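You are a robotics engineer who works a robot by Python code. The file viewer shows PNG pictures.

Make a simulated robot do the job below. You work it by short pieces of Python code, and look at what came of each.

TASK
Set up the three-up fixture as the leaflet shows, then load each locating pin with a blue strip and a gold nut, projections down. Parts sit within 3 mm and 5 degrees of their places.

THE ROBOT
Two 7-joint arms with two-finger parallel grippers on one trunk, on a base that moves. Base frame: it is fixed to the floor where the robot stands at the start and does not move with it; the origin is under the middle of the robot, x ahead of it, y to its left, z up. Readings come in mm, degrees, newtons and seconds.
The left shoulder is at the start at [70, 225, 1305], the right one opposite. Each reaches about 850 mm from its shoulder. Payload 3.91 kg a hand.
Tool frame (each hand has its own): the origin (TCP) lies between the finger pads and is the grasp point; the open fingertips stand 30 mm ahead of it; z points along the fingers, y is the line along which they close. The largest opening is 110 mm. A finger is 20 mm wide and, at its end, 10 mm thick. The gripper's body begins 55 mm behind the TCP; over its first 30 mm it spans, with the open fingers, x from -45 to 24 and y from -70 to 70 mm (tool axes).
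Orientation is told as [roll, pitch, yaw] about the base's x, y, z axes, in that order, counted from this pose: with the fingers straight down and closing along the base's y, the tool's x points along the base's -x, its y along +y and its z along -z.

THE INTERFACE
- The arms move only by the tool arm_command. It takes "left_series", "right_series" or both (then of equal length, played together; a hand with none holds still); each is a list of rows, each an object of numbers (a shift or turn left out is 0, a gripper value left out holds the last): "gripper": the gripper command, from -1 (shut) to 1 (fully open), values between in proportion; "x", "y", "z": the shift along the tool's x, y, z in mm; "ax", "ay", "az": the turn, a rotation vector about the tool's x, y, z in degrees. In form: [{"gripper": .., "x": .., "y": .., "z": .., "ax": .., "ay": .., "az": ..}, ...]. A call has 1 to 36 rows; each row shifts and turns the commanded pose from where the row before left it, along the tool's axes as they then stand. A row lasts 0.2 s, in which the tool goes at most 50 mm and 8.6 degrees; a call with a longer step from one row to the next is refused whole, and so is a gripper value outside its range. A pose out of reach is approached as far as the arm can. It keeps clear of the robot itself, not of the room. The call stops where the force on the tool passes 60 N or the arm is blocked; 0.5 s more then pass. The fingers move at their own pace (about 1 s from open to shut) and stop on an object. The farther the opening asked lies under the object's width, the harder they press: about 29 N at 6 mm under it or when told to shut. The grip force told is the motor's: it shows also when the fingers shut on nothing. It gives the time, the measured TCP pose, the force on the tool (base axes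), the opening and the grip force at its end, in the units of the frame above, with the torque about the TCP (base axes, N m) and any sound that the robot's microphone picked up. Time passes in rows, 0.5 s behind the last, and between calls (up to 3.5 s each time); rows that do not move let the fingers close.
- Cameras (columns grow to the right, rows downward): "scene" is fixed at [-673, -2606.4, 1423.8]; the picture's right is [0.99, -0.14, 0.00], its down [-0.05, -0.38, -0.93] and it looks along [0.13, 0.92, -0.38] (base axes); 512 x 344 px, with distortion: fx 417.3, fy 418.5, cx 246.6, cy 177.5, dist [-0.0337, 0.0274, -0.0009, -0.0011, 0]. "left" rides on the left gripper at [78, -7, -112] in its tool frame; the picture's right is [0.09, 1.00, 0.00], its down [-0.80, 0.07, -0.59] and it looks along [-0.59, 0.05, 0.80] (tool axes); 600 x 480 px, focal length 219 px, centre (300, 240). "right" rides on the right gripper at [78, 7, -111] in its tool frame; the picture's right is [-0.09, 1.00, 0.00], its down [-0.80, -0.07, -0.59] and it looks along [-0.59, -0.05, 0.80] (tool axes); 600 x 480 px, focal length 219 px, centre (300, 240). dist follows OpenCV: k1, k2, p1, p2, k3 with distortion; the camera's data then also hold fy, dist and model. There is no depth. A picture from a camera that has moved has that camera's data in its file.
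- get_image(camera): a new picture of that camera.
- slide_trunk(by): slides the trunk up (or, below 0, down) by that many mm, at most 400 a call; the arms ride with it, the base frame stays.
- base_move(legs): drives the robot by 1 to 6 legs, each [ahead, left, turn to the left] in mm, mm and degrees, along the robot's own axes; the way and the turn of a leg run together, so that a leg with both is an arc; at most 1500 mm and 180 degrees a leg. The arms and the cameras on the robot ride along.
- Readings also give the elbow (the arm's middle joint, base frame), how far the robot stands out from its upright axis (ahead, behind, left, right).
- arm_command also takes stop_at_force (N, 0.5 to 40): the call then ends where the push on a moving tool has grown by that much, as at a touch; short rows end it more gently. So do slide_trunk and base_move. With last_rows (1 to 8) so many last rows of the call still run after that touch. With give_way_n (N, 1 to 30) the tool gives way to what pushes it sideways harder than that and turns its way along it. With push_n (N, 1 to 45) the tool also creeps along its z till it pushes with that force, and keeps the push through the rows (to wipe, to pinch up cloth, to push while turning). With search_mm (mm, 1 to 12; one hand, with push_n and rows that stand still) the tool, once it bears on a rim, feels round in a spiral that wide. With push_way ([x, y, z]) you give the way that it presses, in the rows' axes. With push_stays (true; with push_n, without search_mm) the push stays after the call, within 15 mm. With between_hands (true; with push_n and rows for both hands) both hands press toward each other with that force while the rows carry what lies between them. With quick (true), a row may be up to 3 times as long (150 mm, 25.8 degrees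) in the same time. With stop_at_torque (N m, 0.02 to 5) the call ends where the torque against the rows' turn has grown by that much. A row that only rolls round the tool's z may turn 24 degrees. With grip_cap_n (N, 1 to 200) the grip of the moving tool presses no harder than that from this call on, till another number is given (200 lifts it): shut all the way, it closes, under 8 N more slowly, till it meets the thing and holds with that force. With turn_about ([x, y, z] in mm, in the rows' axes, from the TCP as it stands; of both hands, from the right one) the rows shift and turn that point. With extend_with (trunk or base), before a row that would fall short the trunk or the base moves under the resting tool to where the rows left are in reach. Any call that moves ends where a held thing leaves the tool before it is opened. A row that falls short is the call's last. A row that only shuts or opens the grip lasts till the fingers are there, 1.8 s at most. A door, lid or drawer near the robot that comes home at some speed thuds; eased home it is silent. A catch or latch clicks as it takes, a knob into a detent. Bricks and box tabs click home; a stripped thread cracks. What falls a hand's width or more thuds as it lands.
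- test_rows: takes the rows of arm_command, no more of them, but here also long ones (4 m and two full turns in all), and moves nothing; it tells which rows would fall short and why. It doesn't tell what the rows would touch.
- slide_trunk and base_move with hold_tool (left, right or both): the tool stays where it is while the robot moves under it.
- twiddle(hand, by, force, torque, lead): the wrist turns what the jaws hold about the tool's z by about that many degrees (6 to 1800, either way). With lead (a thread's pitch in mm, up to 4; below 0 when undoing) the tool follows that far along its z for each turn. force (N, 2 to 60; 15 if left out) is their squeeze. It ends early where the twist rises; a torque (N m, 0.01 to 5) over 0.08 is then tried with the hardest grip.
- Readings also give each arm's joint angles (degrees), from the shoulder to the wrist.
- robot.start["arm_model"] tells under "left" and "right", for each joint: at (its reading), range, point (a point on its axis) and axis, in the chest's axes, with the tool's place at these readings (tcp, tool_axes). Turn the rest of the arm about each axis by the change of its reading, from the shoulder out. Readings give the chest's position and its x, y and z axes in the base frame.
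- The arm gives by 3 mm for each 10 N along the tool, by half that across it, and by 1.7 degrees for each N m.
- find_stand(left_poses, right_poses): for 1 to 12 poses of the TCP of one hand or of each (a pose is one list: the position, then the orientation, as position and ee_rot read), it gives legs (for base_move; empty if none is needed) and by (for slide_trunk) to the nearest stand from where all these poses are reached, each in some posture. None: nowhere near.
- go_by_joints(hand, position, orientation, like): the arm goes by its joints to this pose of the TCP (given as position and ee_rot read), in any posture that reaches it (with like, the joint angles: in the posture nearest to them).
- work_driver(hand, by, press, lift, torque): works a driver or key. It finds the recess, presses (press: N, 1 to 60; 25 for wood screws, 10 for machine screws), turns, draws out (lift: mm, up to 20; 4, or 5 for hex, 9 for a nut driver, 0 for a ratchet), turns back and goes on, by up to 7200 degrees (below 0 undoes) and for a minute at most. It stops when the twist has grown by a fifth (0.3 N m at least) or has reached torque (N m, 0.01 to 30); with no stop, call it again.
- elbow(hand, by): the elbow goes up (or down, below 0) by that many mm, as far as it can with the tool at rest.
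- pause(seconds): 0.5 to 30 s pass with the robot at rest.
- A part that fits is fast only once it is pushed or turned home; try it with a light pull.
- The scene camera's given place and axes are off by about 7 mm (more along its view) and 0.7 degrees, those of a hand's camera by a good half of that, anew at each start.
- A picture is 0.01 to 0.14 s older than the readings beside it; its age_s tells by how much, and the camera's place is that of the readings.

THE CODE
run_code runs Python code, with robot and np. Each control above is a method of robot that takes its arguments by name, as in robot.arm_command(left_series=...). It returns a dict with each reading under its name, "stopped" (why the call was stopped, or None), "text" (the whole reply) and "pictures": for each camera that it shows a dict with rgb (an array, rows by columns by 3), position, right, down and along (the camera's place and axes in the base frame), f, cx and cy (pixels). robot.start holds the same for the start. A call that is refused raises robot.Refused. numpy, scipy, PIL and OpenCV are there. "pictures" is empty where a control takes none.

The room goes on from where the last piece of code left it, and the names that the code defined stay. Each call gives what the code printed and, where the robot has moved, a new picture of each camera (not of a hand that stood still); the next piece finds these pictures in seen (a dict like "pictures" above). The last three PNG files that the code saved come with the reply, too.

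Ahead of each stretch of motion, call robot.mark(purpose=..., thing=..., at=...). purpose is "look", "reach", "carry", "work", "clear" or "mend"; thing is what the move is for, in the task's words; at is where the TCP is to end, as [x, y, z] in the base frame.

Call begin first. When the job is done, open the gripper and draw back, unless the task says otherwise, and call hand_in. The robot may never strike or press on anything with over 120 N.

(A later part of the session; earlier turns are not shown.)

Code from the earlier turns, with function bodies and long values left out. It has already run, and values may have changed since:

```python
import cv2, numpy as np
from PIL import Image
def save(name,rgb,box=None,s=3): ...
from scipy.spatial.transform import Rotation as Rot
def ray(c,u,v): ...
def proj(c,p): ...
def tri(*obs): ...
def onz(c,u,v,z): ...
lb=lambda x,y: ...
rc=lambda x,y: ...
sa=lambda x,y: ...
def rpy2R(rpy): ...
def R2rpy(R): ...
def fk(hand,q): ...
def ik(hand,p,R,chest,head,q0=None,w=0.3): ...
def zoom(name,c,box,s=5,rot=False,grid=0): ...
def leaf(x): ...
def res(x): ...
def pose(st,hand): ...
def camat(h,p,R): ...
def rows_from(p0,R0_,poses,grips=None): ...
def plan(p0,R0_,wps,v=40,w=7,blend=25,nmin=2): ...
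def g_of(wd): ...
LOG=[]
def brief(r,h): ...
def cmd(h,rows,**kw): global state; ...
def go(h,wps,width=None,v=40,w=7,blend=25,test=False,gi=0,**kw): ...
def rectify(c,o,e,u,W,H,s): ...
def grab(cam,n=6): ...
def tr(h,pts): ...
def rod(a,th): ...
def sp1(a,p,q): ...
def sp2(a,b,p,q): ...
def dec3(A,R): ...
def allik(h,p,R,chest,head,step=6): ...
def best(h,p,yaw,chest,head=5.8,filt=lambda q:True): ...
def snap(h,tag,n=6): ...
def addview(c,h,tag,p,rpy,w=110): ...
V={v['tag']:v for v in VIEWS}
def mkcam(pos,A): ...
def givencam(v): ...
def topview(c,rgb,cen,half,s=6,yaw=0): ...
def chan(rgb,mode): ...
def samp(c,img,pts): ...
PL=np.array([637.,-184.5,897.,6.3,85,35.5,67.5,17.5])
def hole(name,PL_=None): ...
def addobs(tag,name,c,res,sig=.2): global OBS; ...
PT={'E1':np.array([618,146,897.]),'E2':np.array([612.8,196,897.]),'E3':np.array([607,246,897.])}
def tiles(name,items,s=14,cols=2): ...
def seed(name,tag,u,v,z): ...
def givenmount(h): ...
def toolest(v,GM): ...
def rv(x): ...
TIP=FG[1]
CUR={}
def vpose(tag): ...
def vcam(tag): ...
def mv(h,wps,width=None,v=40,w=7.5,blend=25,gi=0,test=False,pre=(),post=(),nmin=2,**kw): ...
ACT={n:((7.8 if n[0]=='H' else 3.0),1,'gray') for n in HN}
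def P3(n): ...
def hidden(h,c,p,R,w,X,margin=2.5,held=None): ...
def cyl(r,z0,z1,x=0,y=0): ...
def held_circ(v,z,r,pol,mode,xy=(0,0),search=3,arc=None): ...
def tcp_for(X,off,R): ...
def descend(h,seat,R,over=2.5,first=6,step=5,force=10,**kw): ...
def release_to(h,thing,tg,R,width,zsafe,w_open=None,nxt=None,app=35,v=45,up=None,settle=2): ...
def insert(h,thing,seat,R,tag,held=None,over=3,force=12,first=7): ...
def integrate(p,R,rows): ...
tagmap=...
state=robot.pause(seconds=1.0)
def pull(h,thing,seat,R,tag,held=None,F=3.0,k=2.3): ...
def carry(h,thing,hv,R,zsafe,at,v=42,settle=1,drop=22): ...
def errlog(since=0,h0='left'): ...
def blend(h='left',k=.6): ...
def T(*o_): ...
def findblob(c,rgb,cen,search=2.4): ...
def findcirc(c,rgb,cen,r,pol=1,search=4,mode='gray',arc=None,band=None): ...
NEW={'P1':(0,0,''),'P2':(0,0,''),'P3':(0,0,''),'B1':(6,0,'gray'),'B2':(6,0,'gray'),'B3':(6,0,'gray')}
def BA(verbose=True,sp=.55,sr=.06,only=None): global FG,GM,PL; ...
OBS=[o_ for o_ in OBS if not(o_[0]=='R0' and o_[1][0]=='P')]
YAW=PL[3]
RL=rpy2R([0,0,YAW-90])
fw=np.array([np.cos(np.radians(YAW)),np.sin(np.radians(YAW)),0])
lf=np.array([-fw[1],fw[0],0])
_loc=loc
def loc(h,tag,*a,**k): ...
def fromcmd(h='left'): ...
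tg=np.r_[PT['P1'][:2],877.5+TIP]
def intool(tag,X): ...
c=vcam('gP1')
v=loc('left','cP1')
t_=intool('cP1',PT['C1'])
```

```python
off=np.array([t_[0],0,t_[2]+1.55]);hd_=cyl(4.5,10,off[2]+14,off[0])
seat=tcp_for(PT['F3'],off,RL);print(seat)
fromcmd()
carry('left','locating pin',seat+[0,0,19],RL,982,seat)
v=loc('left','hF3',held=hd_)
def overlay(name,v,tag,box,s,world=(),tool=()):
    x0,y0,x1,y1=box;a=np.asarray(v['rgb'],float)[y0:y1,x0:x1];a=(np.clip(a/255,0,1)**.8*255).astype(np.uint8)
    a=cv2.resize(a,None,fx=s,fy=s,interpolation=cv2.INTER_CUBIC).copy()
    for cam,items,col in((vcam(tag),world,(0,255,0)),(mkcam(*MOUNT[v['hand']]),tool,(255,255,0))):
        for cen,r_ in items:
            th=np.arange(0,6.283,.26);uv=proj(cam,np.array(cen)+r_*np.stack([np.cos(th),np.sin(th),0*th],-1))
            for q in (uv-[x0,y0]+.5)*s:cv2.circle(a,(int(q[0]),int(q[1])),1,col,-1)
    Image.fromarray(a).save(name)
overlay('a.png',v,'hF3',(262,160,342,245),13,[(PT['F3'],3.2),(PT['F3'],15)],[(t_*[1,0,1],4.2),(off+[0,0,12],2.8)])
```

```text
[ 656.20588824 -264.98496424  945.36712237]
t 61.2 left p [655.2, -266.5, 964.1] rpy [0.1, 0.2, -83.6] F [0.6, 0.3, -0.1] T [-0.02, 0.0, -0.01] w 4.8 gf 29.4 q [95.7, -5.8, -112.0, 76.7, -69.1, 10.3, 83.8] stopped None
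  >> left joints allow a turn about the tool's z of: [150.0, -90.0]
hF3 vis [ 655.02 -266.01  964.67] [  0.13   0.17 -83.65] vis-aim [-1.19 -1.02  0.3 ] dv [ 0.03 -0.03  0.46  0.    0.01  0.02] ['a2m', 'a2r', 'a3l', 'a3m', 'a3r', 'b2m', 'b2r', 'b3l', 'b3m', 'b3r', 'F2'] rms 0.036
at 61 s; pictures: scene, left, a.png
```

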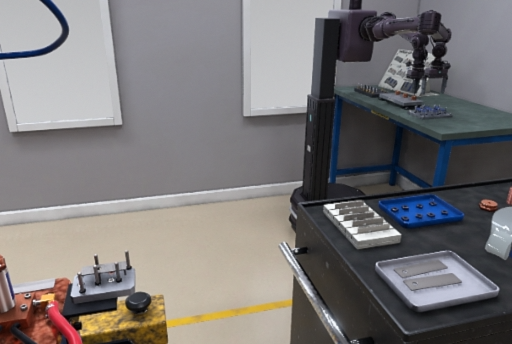

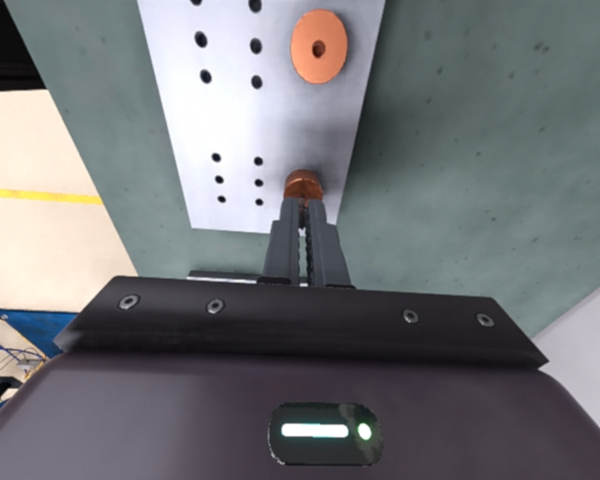

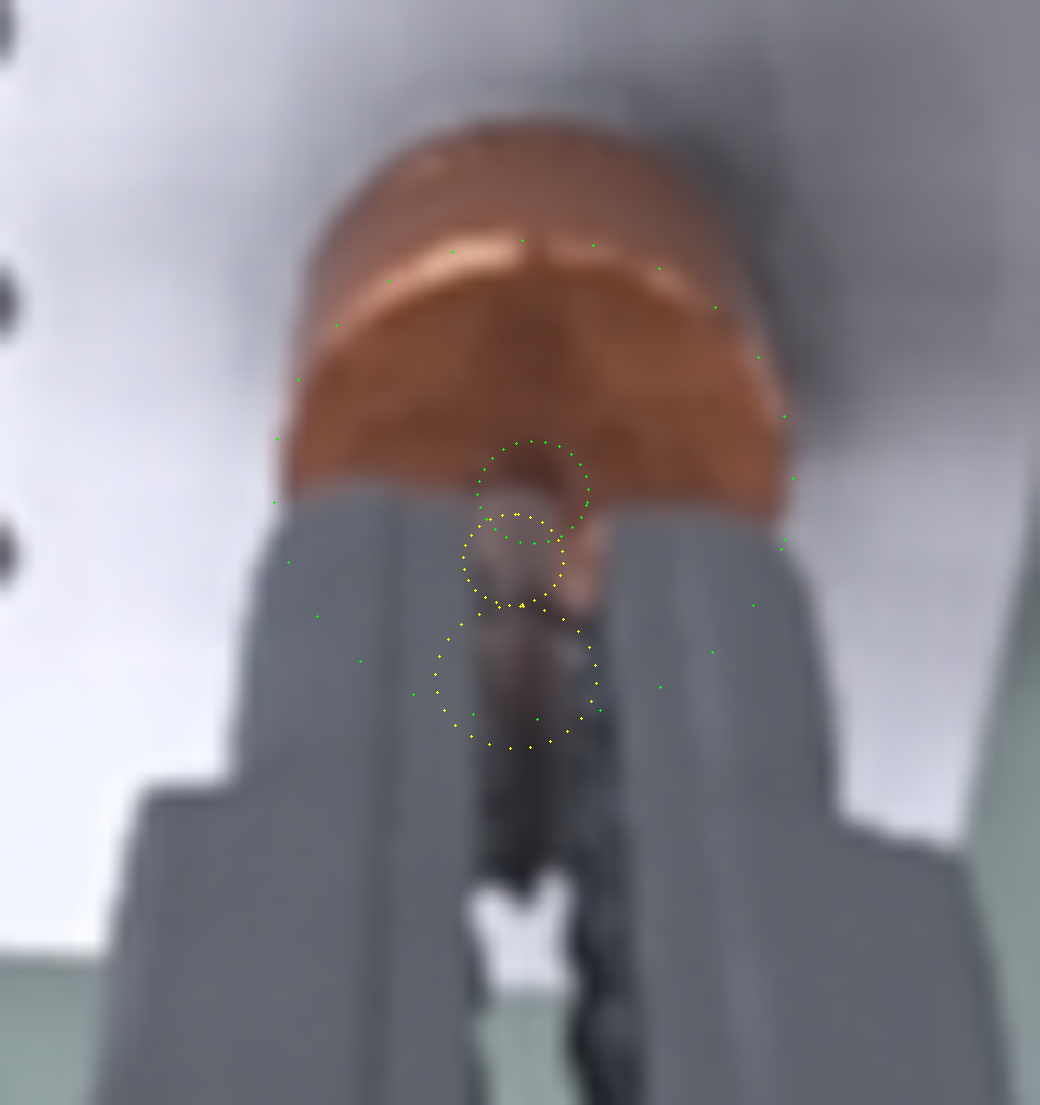

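```python
def descend(h,seat,R,over=2.5,first=6,step=5,force=10,**kw):
    p,R0_=CUR[h];zs=[p[2]-first*.3,p[2]-first]
    while zs[-1]>seat[2]-over+1e-6:zs.append(max(zs[-1]-step,seat[2]-over))
    ps=[(np.array([seat[0],seat[1],z]),R) for z in zs]
    r=cmd(h,rows_from(p,R0_,ps),stop_at_force=force,**kw);CUR[h]=pose(r,h);return r
blend(k=.75)
r,v,d=insert('left','locating pin',seat+[.1,0,0],RL,'iF3',hd_,over=3,force=14,first=2.5)
overlay('a.png',v,'iF3',(262,160,342,245),13,[(PT['F3'],3.2),(PT['F3'],15)],[(t_*[1,0,1],4.2)])
```

```text
blend: vis-cmd [-1.19 -1.02  0.3 ]
t 62.7 left p [656.6, -264.9, 946.1] rpy [0.1, -0.1, -83.7] F [-1.0, -1.8, 9.5] T [-0.02, 0.06, -0.03] w 4.8 gf 28.6 q [93.5, -6.2, -113.4, 74.9, -67.6, 9.1, 82.7] stopped None
  >> left joints allow a turn about the tool's z of: [140.0, -100.0]
iF3 vis [ 656.08 -264.88  946.46] [  0.11  -0.1  -83.7 ] vis-aim [-0.52  0.02  0.36] dv [-0.05 -0.03  0.12  0.01  0.01 -0.01] ['a2m', 'a2r', 'a3l', 'a3m', 'b2m', 'b2r', 'b3l', 'b3m', 'b3r', 'F2'] rms 0.038000000000000006
   vis-seat [-0.22  0.11  1.09]
at 63 s; pictures: scene, left, a.png
```

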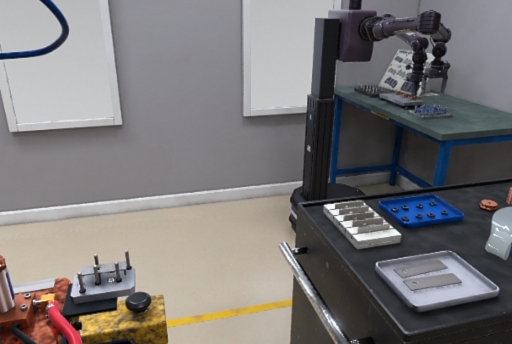

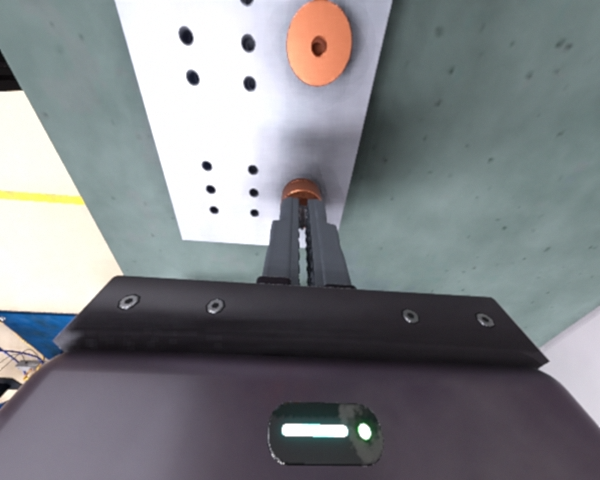

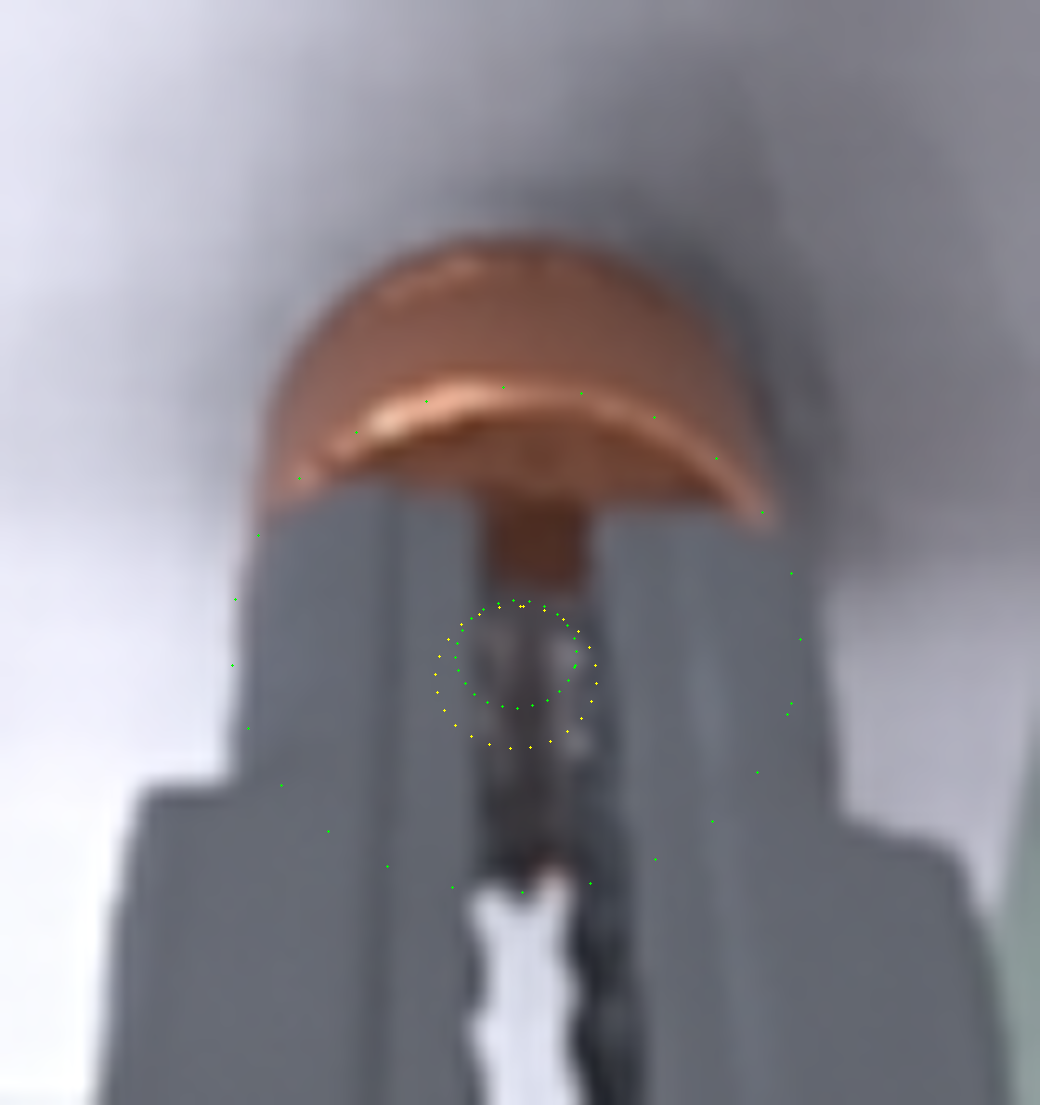

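```python
robot.mark(purpose="work",thing="locating pin",at=np.round(seat).tolist())
r=cmd('left',[{'z':1.8},{'z':1.7}])
v=loc('left','i2F3',held=hd_);print((CUR['left'][0]-seat).round(2))
```

```text
t 63.4 left p [654.8, -265.8, 943.9] rpy [0.2, -0.1, -83.7] F [-0.9, -0.8, 16.5] T [-0.03, 0.1, 0.01] w 4.4 gf 28.9 q [93.3, -6.3, -113.4, 74.7, -67.5, 9.1, 82.6] stopped None
  >> left joints allow a turn about the tool's z of: [140.0, -100.0]
i2F3 vis [ 656.05 -264.94  945.43] [  0.23  -0.11 -83.66] vis-aim [-0.04 -0.06 -1.03] dv [ 0.7   0.3   0.97  0.01  0.01 -0.04] ['a2m', 'a2r', 'a3l', 'a3m', 'b2m', 'b2r', 'b3l', 'b3m', 'b3r', 'F2'] rms 0.04000000000000001
[-0.16  0.05  0.07]
at 63 s; pictures: scene
```

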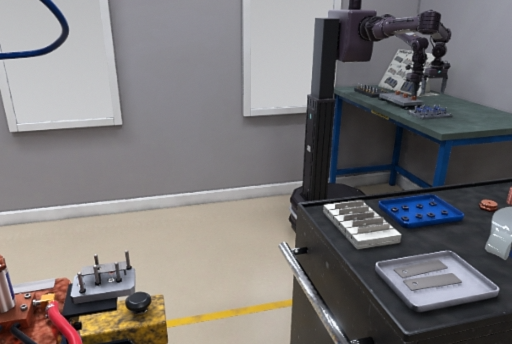

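```python
tiles('a.png',[(V[t],(285,175,320,245)) for t in('cP1','hF3','iF3','i2F3')],s=13,cols=4)
print(LOG[-2][3]['text'][-300:])
```

```text
rn about the tool's z of: [140.0, -100.0]
trunk travel left (down, up): [-798.0, 142.0]
robot x, y, heading: [195.7, -226.8, 5.9]
stands out: [511.0, 265.0, 283.0, 584.0]
chest position: [199.3, -230.0, 1303.6]
chest axes: [[0.9947, 0.1026, -0.0028], [-0.1026, 0.9947, 0.0022], [0.003, -0.0019, 1.0]]
at 63 s; pictures: a.png
```

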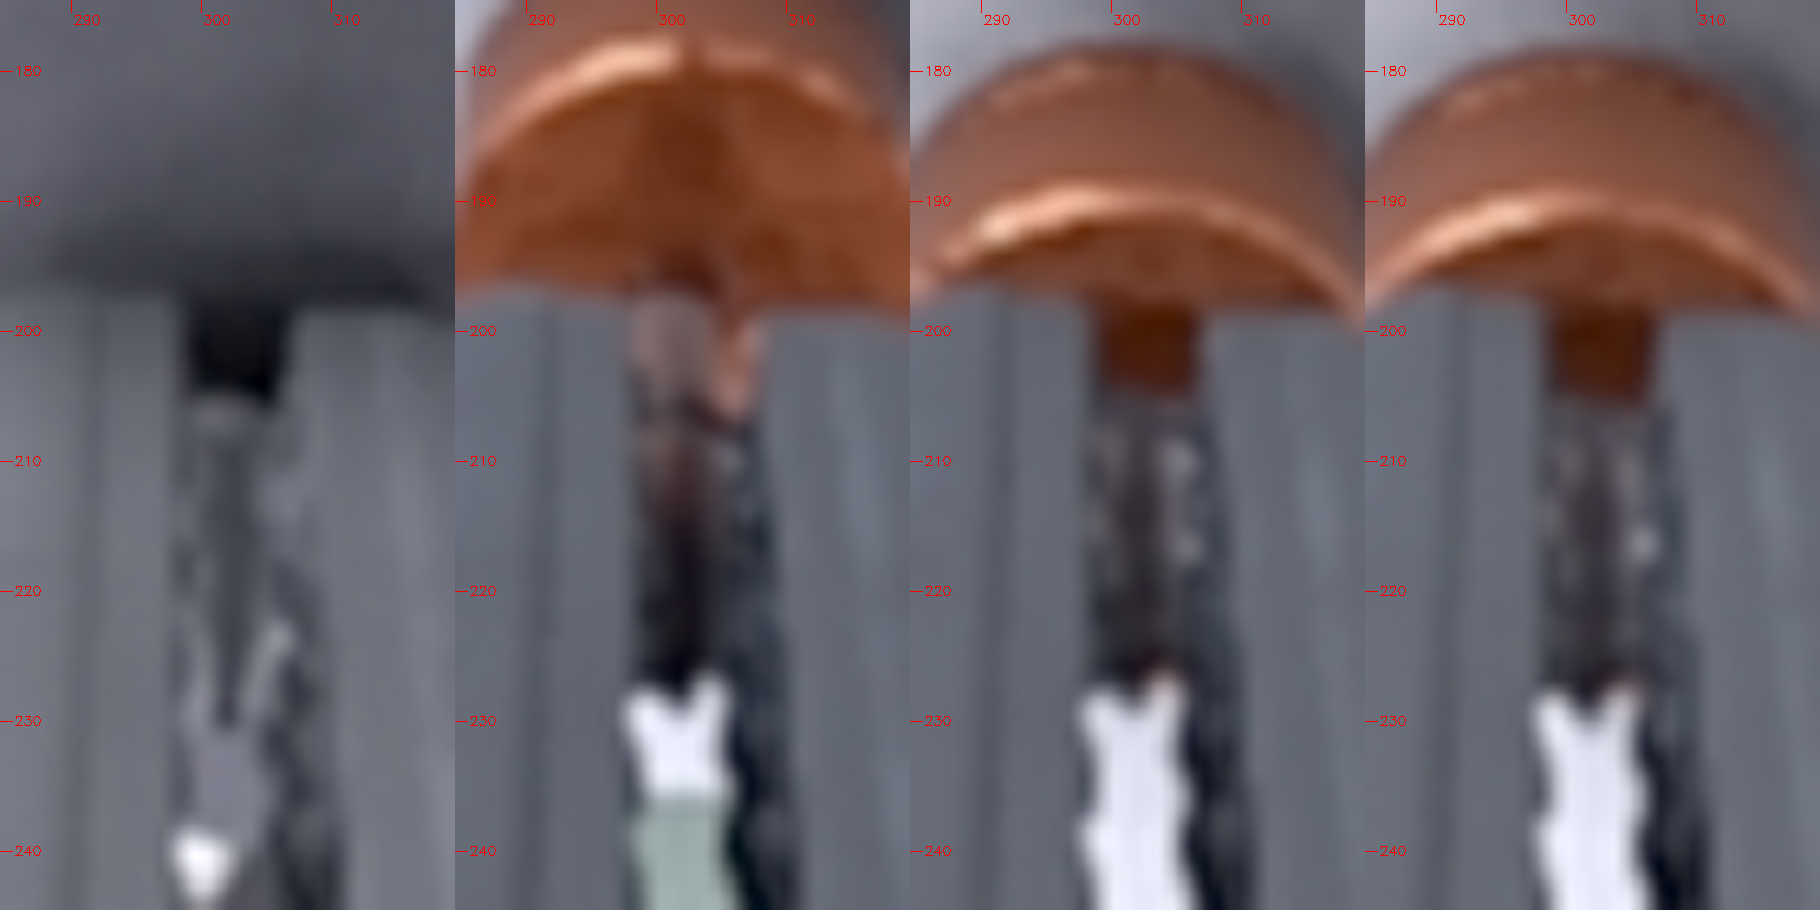

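```python
r=cmd('left',[{'z':2.2},{'z':2.2}])
v=loc('left','i3F3',held=hd_);print((CUR['left'][0]-seat).round(2))
tiles('a.png',[(V[t],(285,175,320,245)) for t in('cP1','iF3','i2F3','i3F3')],s=13,cols=4)
```

```text
t 64.0 left p [656.7, -263.5, 943.5] rpy [0.1, -0.4, -83.7] F [-3.4, -0.7, 25.8] T [-0.01, 0.11, -0.01] w 4.5 gf 28.9 q [93.0, -6.4, -113.6, 74.2, -67.3, 9.1, 82.2] stopped None
  >> left joints allow a turn about the tool's z of: [140.0, -100.0]
i3F3 vis [ 656.16 -264.78  944.1 ] [  0.1   -0.27 -83.7 ] vis-aim [ 0.12  0.15 -1.33] dv [ 0.36 -1.03  0.54  0.01  0.01 -0.02] ['a2m', 'a2r', 'a3l', 'a3m', 'b2m', 'b2r', 'b3l', 'b3m', 'b3r', 'F2'] rms 0.052000000000000005
[-0.04  0.2  -1.27]
at 64 s; pictures: scene, a.png
```

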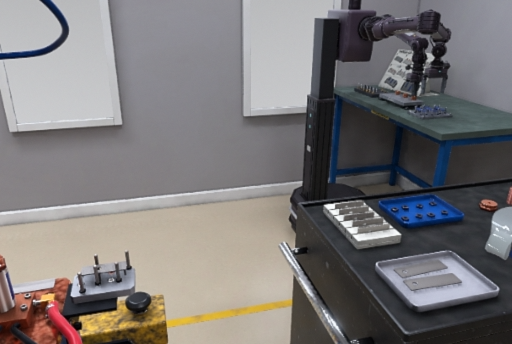

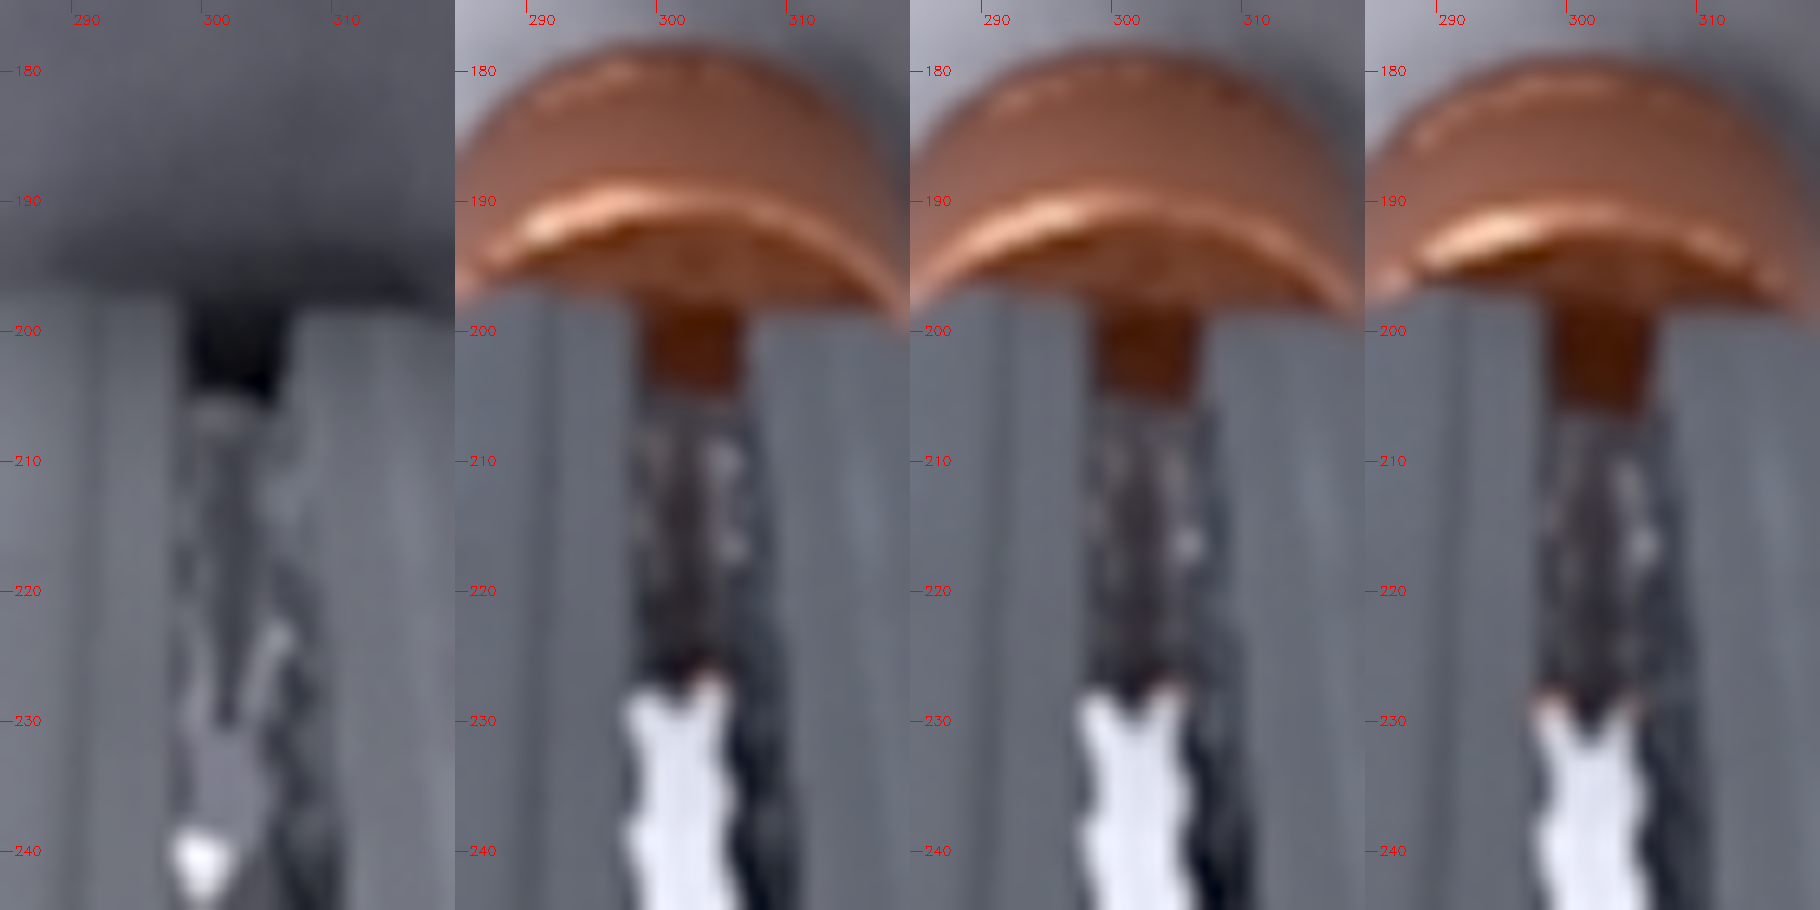

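```python
r=cmd('left',[{'z':-4.5},{'z':-4.5},{'z':-1.5}])
v=loc('left','u1F3',held=hd_);print((CUR['left'][0]-seat).round(2))
if r['left_force'][2]>-1.8:
    r=cmd('left',[{'z':-float(np.clip((r['left_force'][2]+2.7)/2.2,1,3))}])
    v=loc('left','u2F3',held=hd_);print((CUR['left'][0]-seat).round(2))
tiles('a.png',[(V[t],(285,175,320,245)) for t in('iF3','i3F3','u1F3',v['tag'])],s=13,cols=4)
```

```text
t 64.8 left p [656.9, -263.6, 943.4] rpy [-0.1, -0.2, -83.7] F [-0.2, -3.0, 0.5] T [-0.08, 0.03, 0.01] w 4.5 gf 29.4 q [93.2, -6.2, -113.3, 74.8, -67.7, 9.0, 82.5] stopped None
  >> left joints allow a turn about the tool's z of: [150.0, -100.0]
u1F3 vis [ 656.26 -264.85  944.23] [-7.000e-02 -1.200e-01 -8.374e+01] vis-aim [ 0.09 -0.06  0.13] dv [-0.54 -0.34  0.31  0.03  0.03  0.  ] ['a2m', 'a2r', 'a3l', 'a3m', 'b2m', 'b2r', 'b3l', 'b3m', 'b3r', 'F2'] rms 0.062
[ 0.05  0.14 -1.14]
t 65.3 left p [656.5, -265.0, 944.8] rpy [0.0, -0.2, -83.7] F [0.5, -3.0, -1.9] T [-0.13, 0.02, -0.04] w 4.5 gf 29.1 q [93.4, -6.0, -113.1, 75.1, -67.8, 8.9, 82.7] stopped None
  >> left joints allow a turn about the tool's z of: [150.0, -100.0]
u2F3 vis [ 656.27 -264.86  945.65] [-5.000e-02 -1.400e-01 -8.372e+01] vis-aim [ 0.01 -0.01  1.42] dv [-0.15  0.16  0.28  0.02  0.01  0.  ] ['a2m', 'a2r', 'a3l', 'a3m', 'b2m', 'b2r', 'b3l', 'b3m', 'b3r', 'F2'] rms 0.05
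[0.06 0.13 0.28]
at 65 s; pictures: scene, a.png
```

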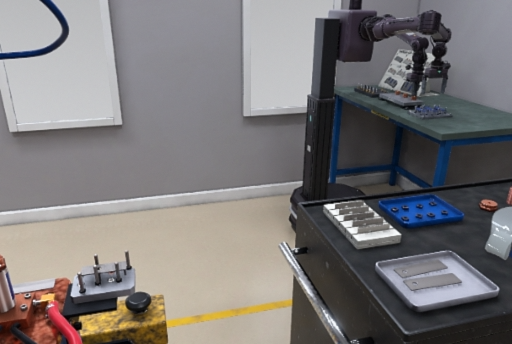

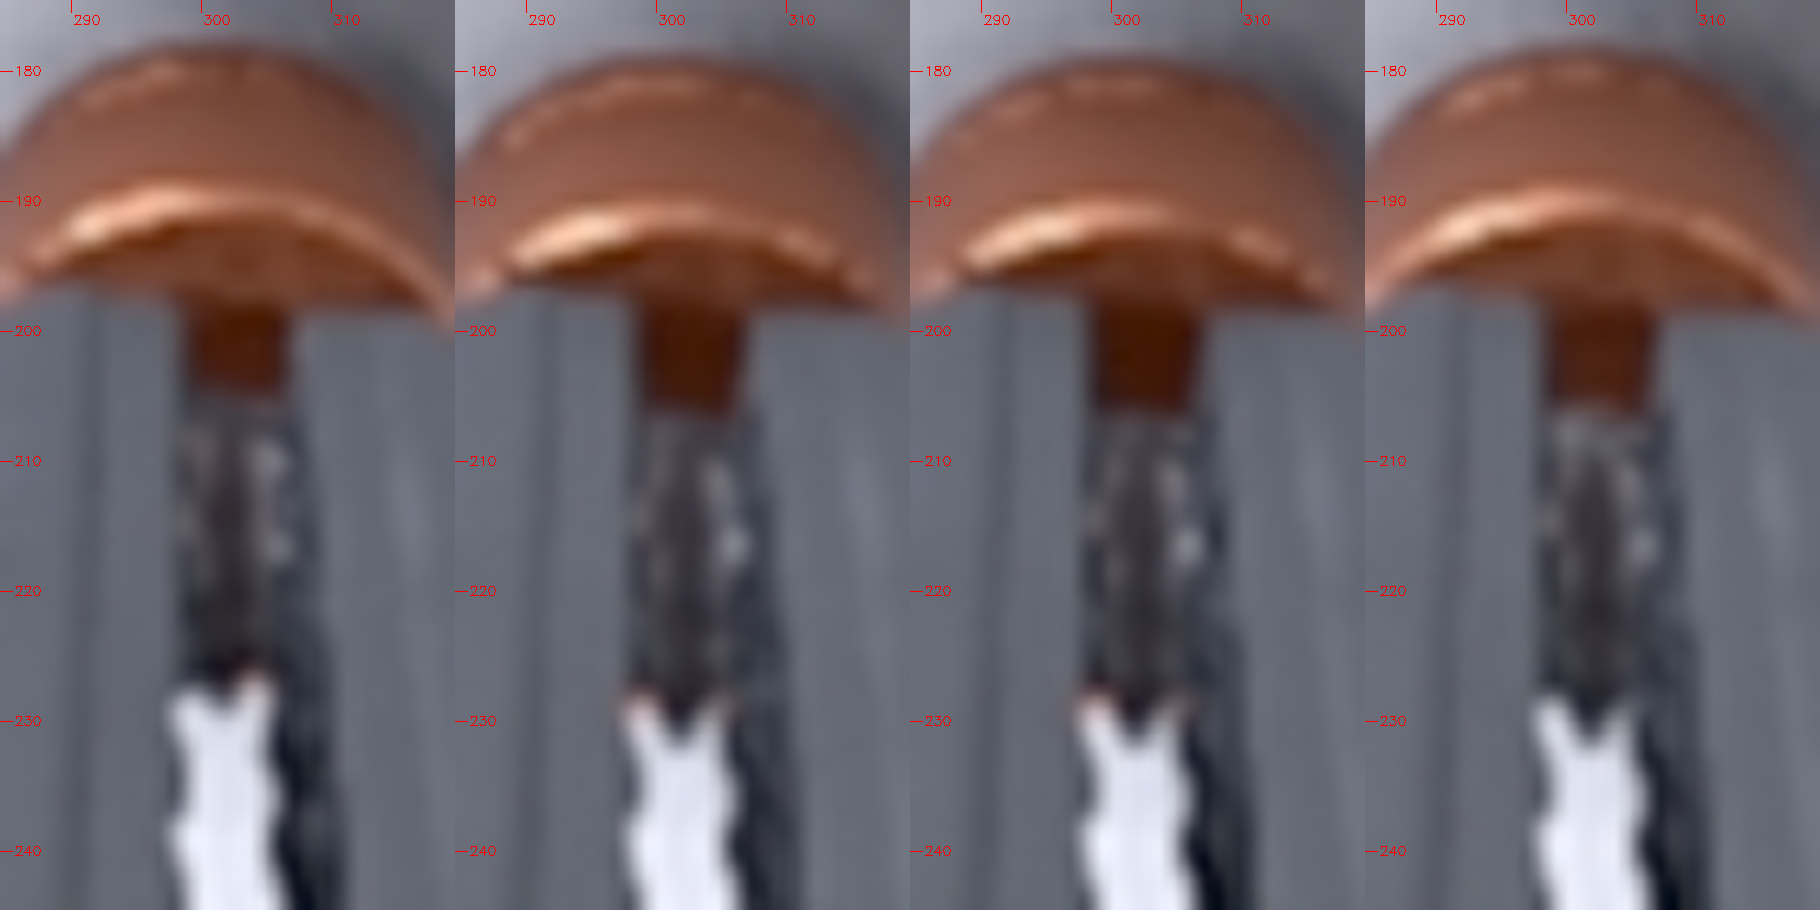

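```python
robot.mark(purpose="work",thing="locating pin",at=np.round(seat+[0,0,17]).tolist())
cmd('left',[{'z':-5},{'z':-8},{'z':-3.5,'x':-.8},{}])
v=loc('left','h2F3',held=hd_);print((CUR['left'][0]-seat).round(2));print(errlog(1e9)[0])
tiles('a.png',[(V[t],(285,175,320,245)) for t in('hF3','h2F3')],s=16,cols=2)
```

```text
t 66.4 left p [656.7, -265.4, 963.7] rpy [0.0, 0.1, -83.6] F [-0.3, 0.0, 0.1] T [0.0, 0.04, 0.01] w 4.5 gf 29.0 q [95.8, -6.1, -112.7, 76.2, -68.6, 10.7, 83.7] stopped None
  >> left joints allow a turn about the tool's z of: [150.0, -90.0]
h2F3 vis [ 657.12 -265.43  963.34] [  0.1    0.14 -83.61] vis-aim [ 0.85 -0.57 17.69] dv [ 0.41 -0.82 -0.49  0.01 -0.   -0.  ] ['a2m', 'a2r', 'a3l', 'a3m', 'a3r', 'b2m', 'b2r', 'b3l', 'b3m', 'b3r', 'F2'] rms 0.052000000000000005
[ 0.91 -0.44 17.97]
[ 657.28702535 -265.01311063  962.69223655]
at 66 s; pictures: scene, left, a.png
```

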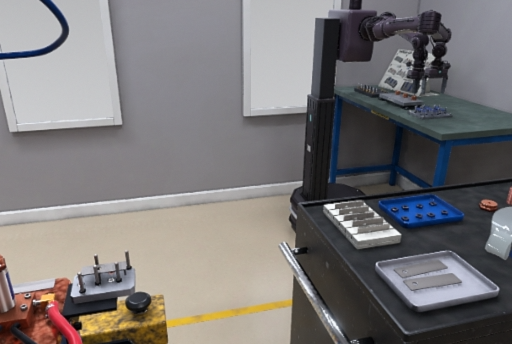

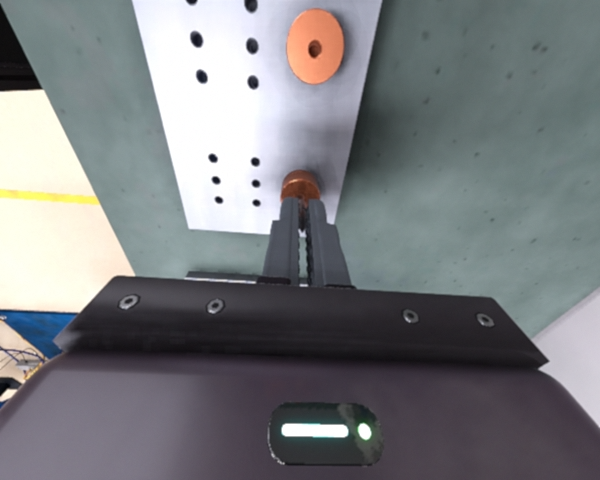

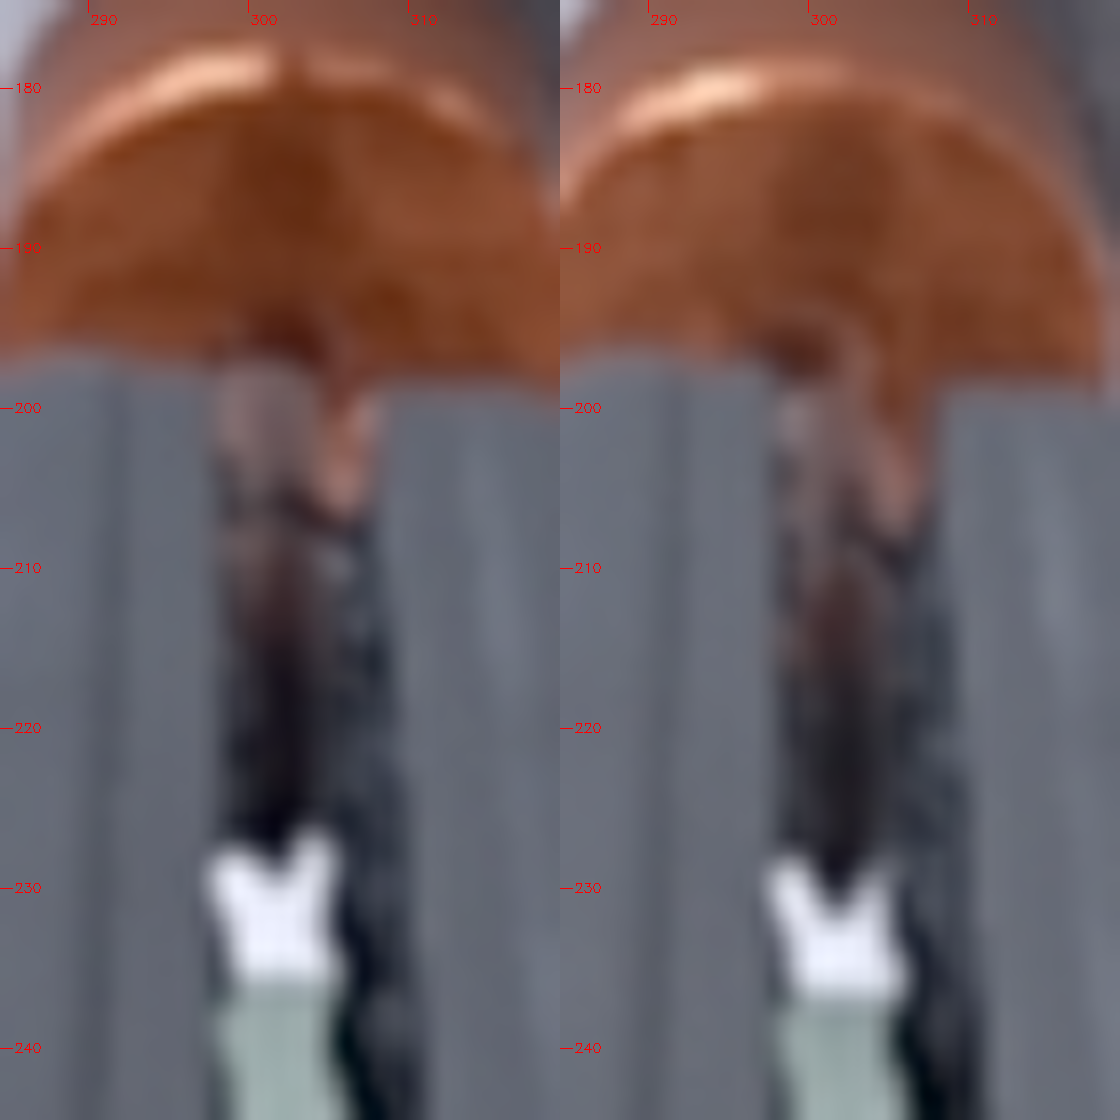

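```python
blend(k=.7)
seat2=np.array([656.2,-264.9,944.2])
robot.mark(purpose="work",thing="locating pin",at=np.round(seat2).tolist())
descend('left',seat2,RL,over=0,first=2.5,force=8)
r=cmd('left',[{},{}],push_n=30,search_mm=1.5)
v=loc('left','j1F3',held=hd_);print((CUR['left'][0]-seat2).round(2))
tiles('a.png',[(V[t],(285,175,320,245)) for t in('i3F3','j1F3')],s=16,cols=2)
```

```text
blend: vis-cmd [-0.17 -0.42  0.65]
t 67.9 left p [656.2, -265.5, 943.6] rpy [0.1, -0.1, -83.5] F [1.5, -1.1, 1.5] T [0.0, -0.02, 0.03] w 4.5 gf 29.0 q [93.6, -6.3, -113.9, 75.2, -67.0, 9.2, 83.3] stopped None
  >> left joints allow a turn about the tool's z of: [140.0, -100.0]
t 84.6 left p [656.2, -265.5, 943.6] rpy [0.1, 0.1, -83.9] F [-0.5, 0.0, 7.9] T [-0.01, 0.05, -0.07] w 4.7 gf 29.2 q [91.7, -5.9, -111.4, 74.0, -69.4, 7.2, 81.2] stopped None
  >> left joints allow a turn about the tool's z of: [160.0, -100.0] | the left tool went since the first touch: [0.1, 0.0, 0.0]
j1F3 vis [ 655.98 -265.08  944.07] [ 7.000e-02  1.100e-01 -8.404e+01] vis-aim [-0.22  0.42  0.47] dv [ 0.45 -0.04  0.29 -0.02  0.   -0.16] ['a2m', 'a2r', 'a3l', 'a3m', 'b2m', 'b2r', 'b3l', 'b3m', 'b3r', 'F2'] rms 0.066
[-0.22 -0.18 -0.13]
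at 85 s; pictures: scene, left, a.png
```

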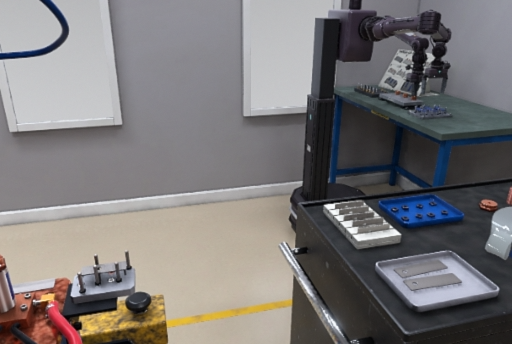

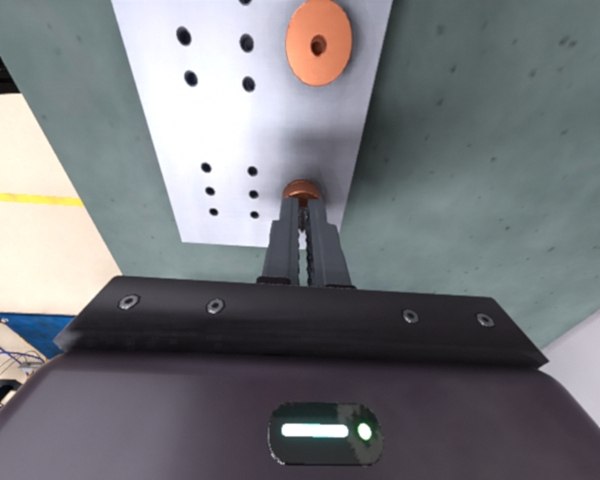

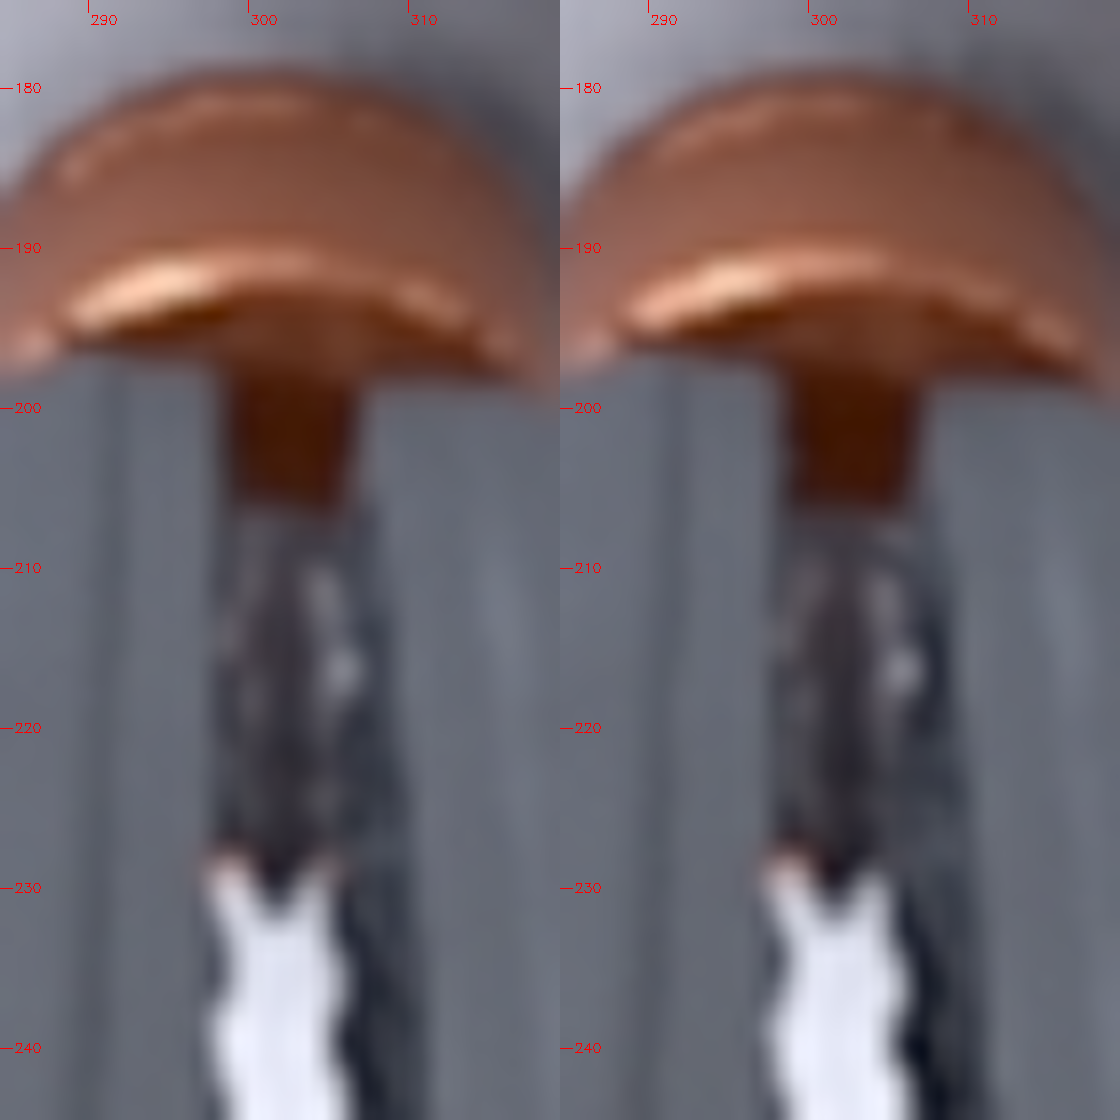

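```python
pc,Rc=errlog(1e9);print(pc,R2rpy(Rc),CUR['left'][0],R2rpy(CUR['left'][1]))
CMD={'left':(np.r_[(pc[:2]+CUR['left'][0][:2])/2,CUR['left'][0][2]-3.2],Rot.from_matrix([Rc,CUR['left'][1]]).mean().as_matrix()),'right':vpose('R4')}
def cmd(h,rows,**kw):
    global state
    r=robot.arm_command(**{h+'_series':rows},**kw);state=r;LOG.append((h,rows,kw,{k:v for k,v in r.items() if k!='pictures'}))
    p,R=integrate(*CMD[h],rows)
    if r['stopped'] or 'push_n' in kw:
        m=pose(r,h);p=np.r_[p[:2],m[0][2]-(r[h+'_force'][2]/2.3)] if np.linalg.norm(p[:2]-m[0][:2])<4 else m[0]
    CMD[h]=(p,R)
    ex=[l for l in r['text'].split('\n') if l and not l.startswith(('clock','left_','right_','trunk travel','robot x','stands out','chest ','left joints allow','right joints allow'))]
    print('t',r['clock'],h[0],'p',r[h+'_position'],r[h+'_ee_rot'],'F',r[h+'_force'],'w',r[h+'_gripper_width'],'gf',r[h+'_grip_force'],'>>' if ex else '',' | '.join(ex))
    return r
def fromcmd(h='left'):CUR[h]=CMD[h]
def blend(h='left',k=.6):
    pc,Rc=CMD[h];p,R=CUR[h];CUR[h]=(k*p+(1-k)*pc,Rot.from_matrix([R,Rc]).mean().as_matrix());print('   blend: vis-cmd',(p-pc).round(2))
def release_to(h,thing,tg,R,width,zsafe,w_open=None,nxt=None,app=35,v=45,settle=1,unload=0,gi=3,via=()):
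    p,R0_=CMD[h]
    robot.mark(purpose="clear",thing=thing,at=(np.r_[p[:2],zsafe]).round().tolist())
    cmd(h,([{'z':-unload}] if unload>.5 else [])+[{'gripper':g_of(w_open or width)}])
    robot.mark(purpose="reach",thing=nxt or thing,at=np.round(tg).tolist())
    p,R0_=CMD[h];ps=plan(p,R0_,[(np.r_[p[:2],zsafe],R0_)]+list(via)+[(np.r_[tg[:2],max(zsafe,tg[2]+app)],R),(tg+[0,0,7],R)],v,7.5,22)
    ps+=[(tg+[0,0,2.5],R),(tg,R)];gr=[None]*len(ps)
    if w_open and abs(w_open-width)>.5:gr[gi]=g_of(width)
    r=cmd(h,rows_from(p,R0_,ps,gr)+[{}]*settle);CUR[h]=CMD[h];return r
ACT.pop('F3');ACT.pop('C2')
PT['RP1']=np.r_[PT['P1'][:2],873.05]
tg=np.r_[PT['P2'][:2],877.8+TIP]
release_to('left','locating pin',tg,RL,16,980,nxt='locating pin',unload=3)
v=loc('left','gP2');t_=intool('gP2',PT['C2']);print(t_,held_circ(v,t_[2],4.25,-1,'gray',t_[:2],2))
zoom('a.png',v,(200,100,400,290),6)
```

```text
[ 656.29553536 -264.64883836  943.86613246] [ -0.08427729  -0.10892104 -83.45559679] [ 655.9837252  -265.0823259   944.06613246] [ 6.65133665e-02  1.07888788e-01 -8.40401312e+01]
t 85.5 l p [655.6, -264.4, 943.7] [0.1, 0.1, -83.3] F [-0.3, -1.1, -0.1] w 16.0 gf 0.0  
t 88.7 l p [576.9, 82.0, 902.8] [0.1, 0.0, -83.3] F [0.0, -0.4, -1.2] w 16.0 gf 0.1  
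gP2 vis [575.54  81.39 903.66] [ 7.000e-02  2.000e-02 -8.334e+01] vis-aim [-1.07  0.33 -1.41] dv [-0.58 -0.44 -0.19  0.01 -0.02 -0.04] ['N1', 'P3', 'RH1', 'C3'] rms 0.334
[-0.46244796  0.98568758 29.0616586 ] (array([-0.28675852,  0.86156276, 29.0616586 ]), np.float64(4.25689373737733), 0.12615072776804828, 28.460446763559712)
at 89 s; pictures: scene, left, a.png
```

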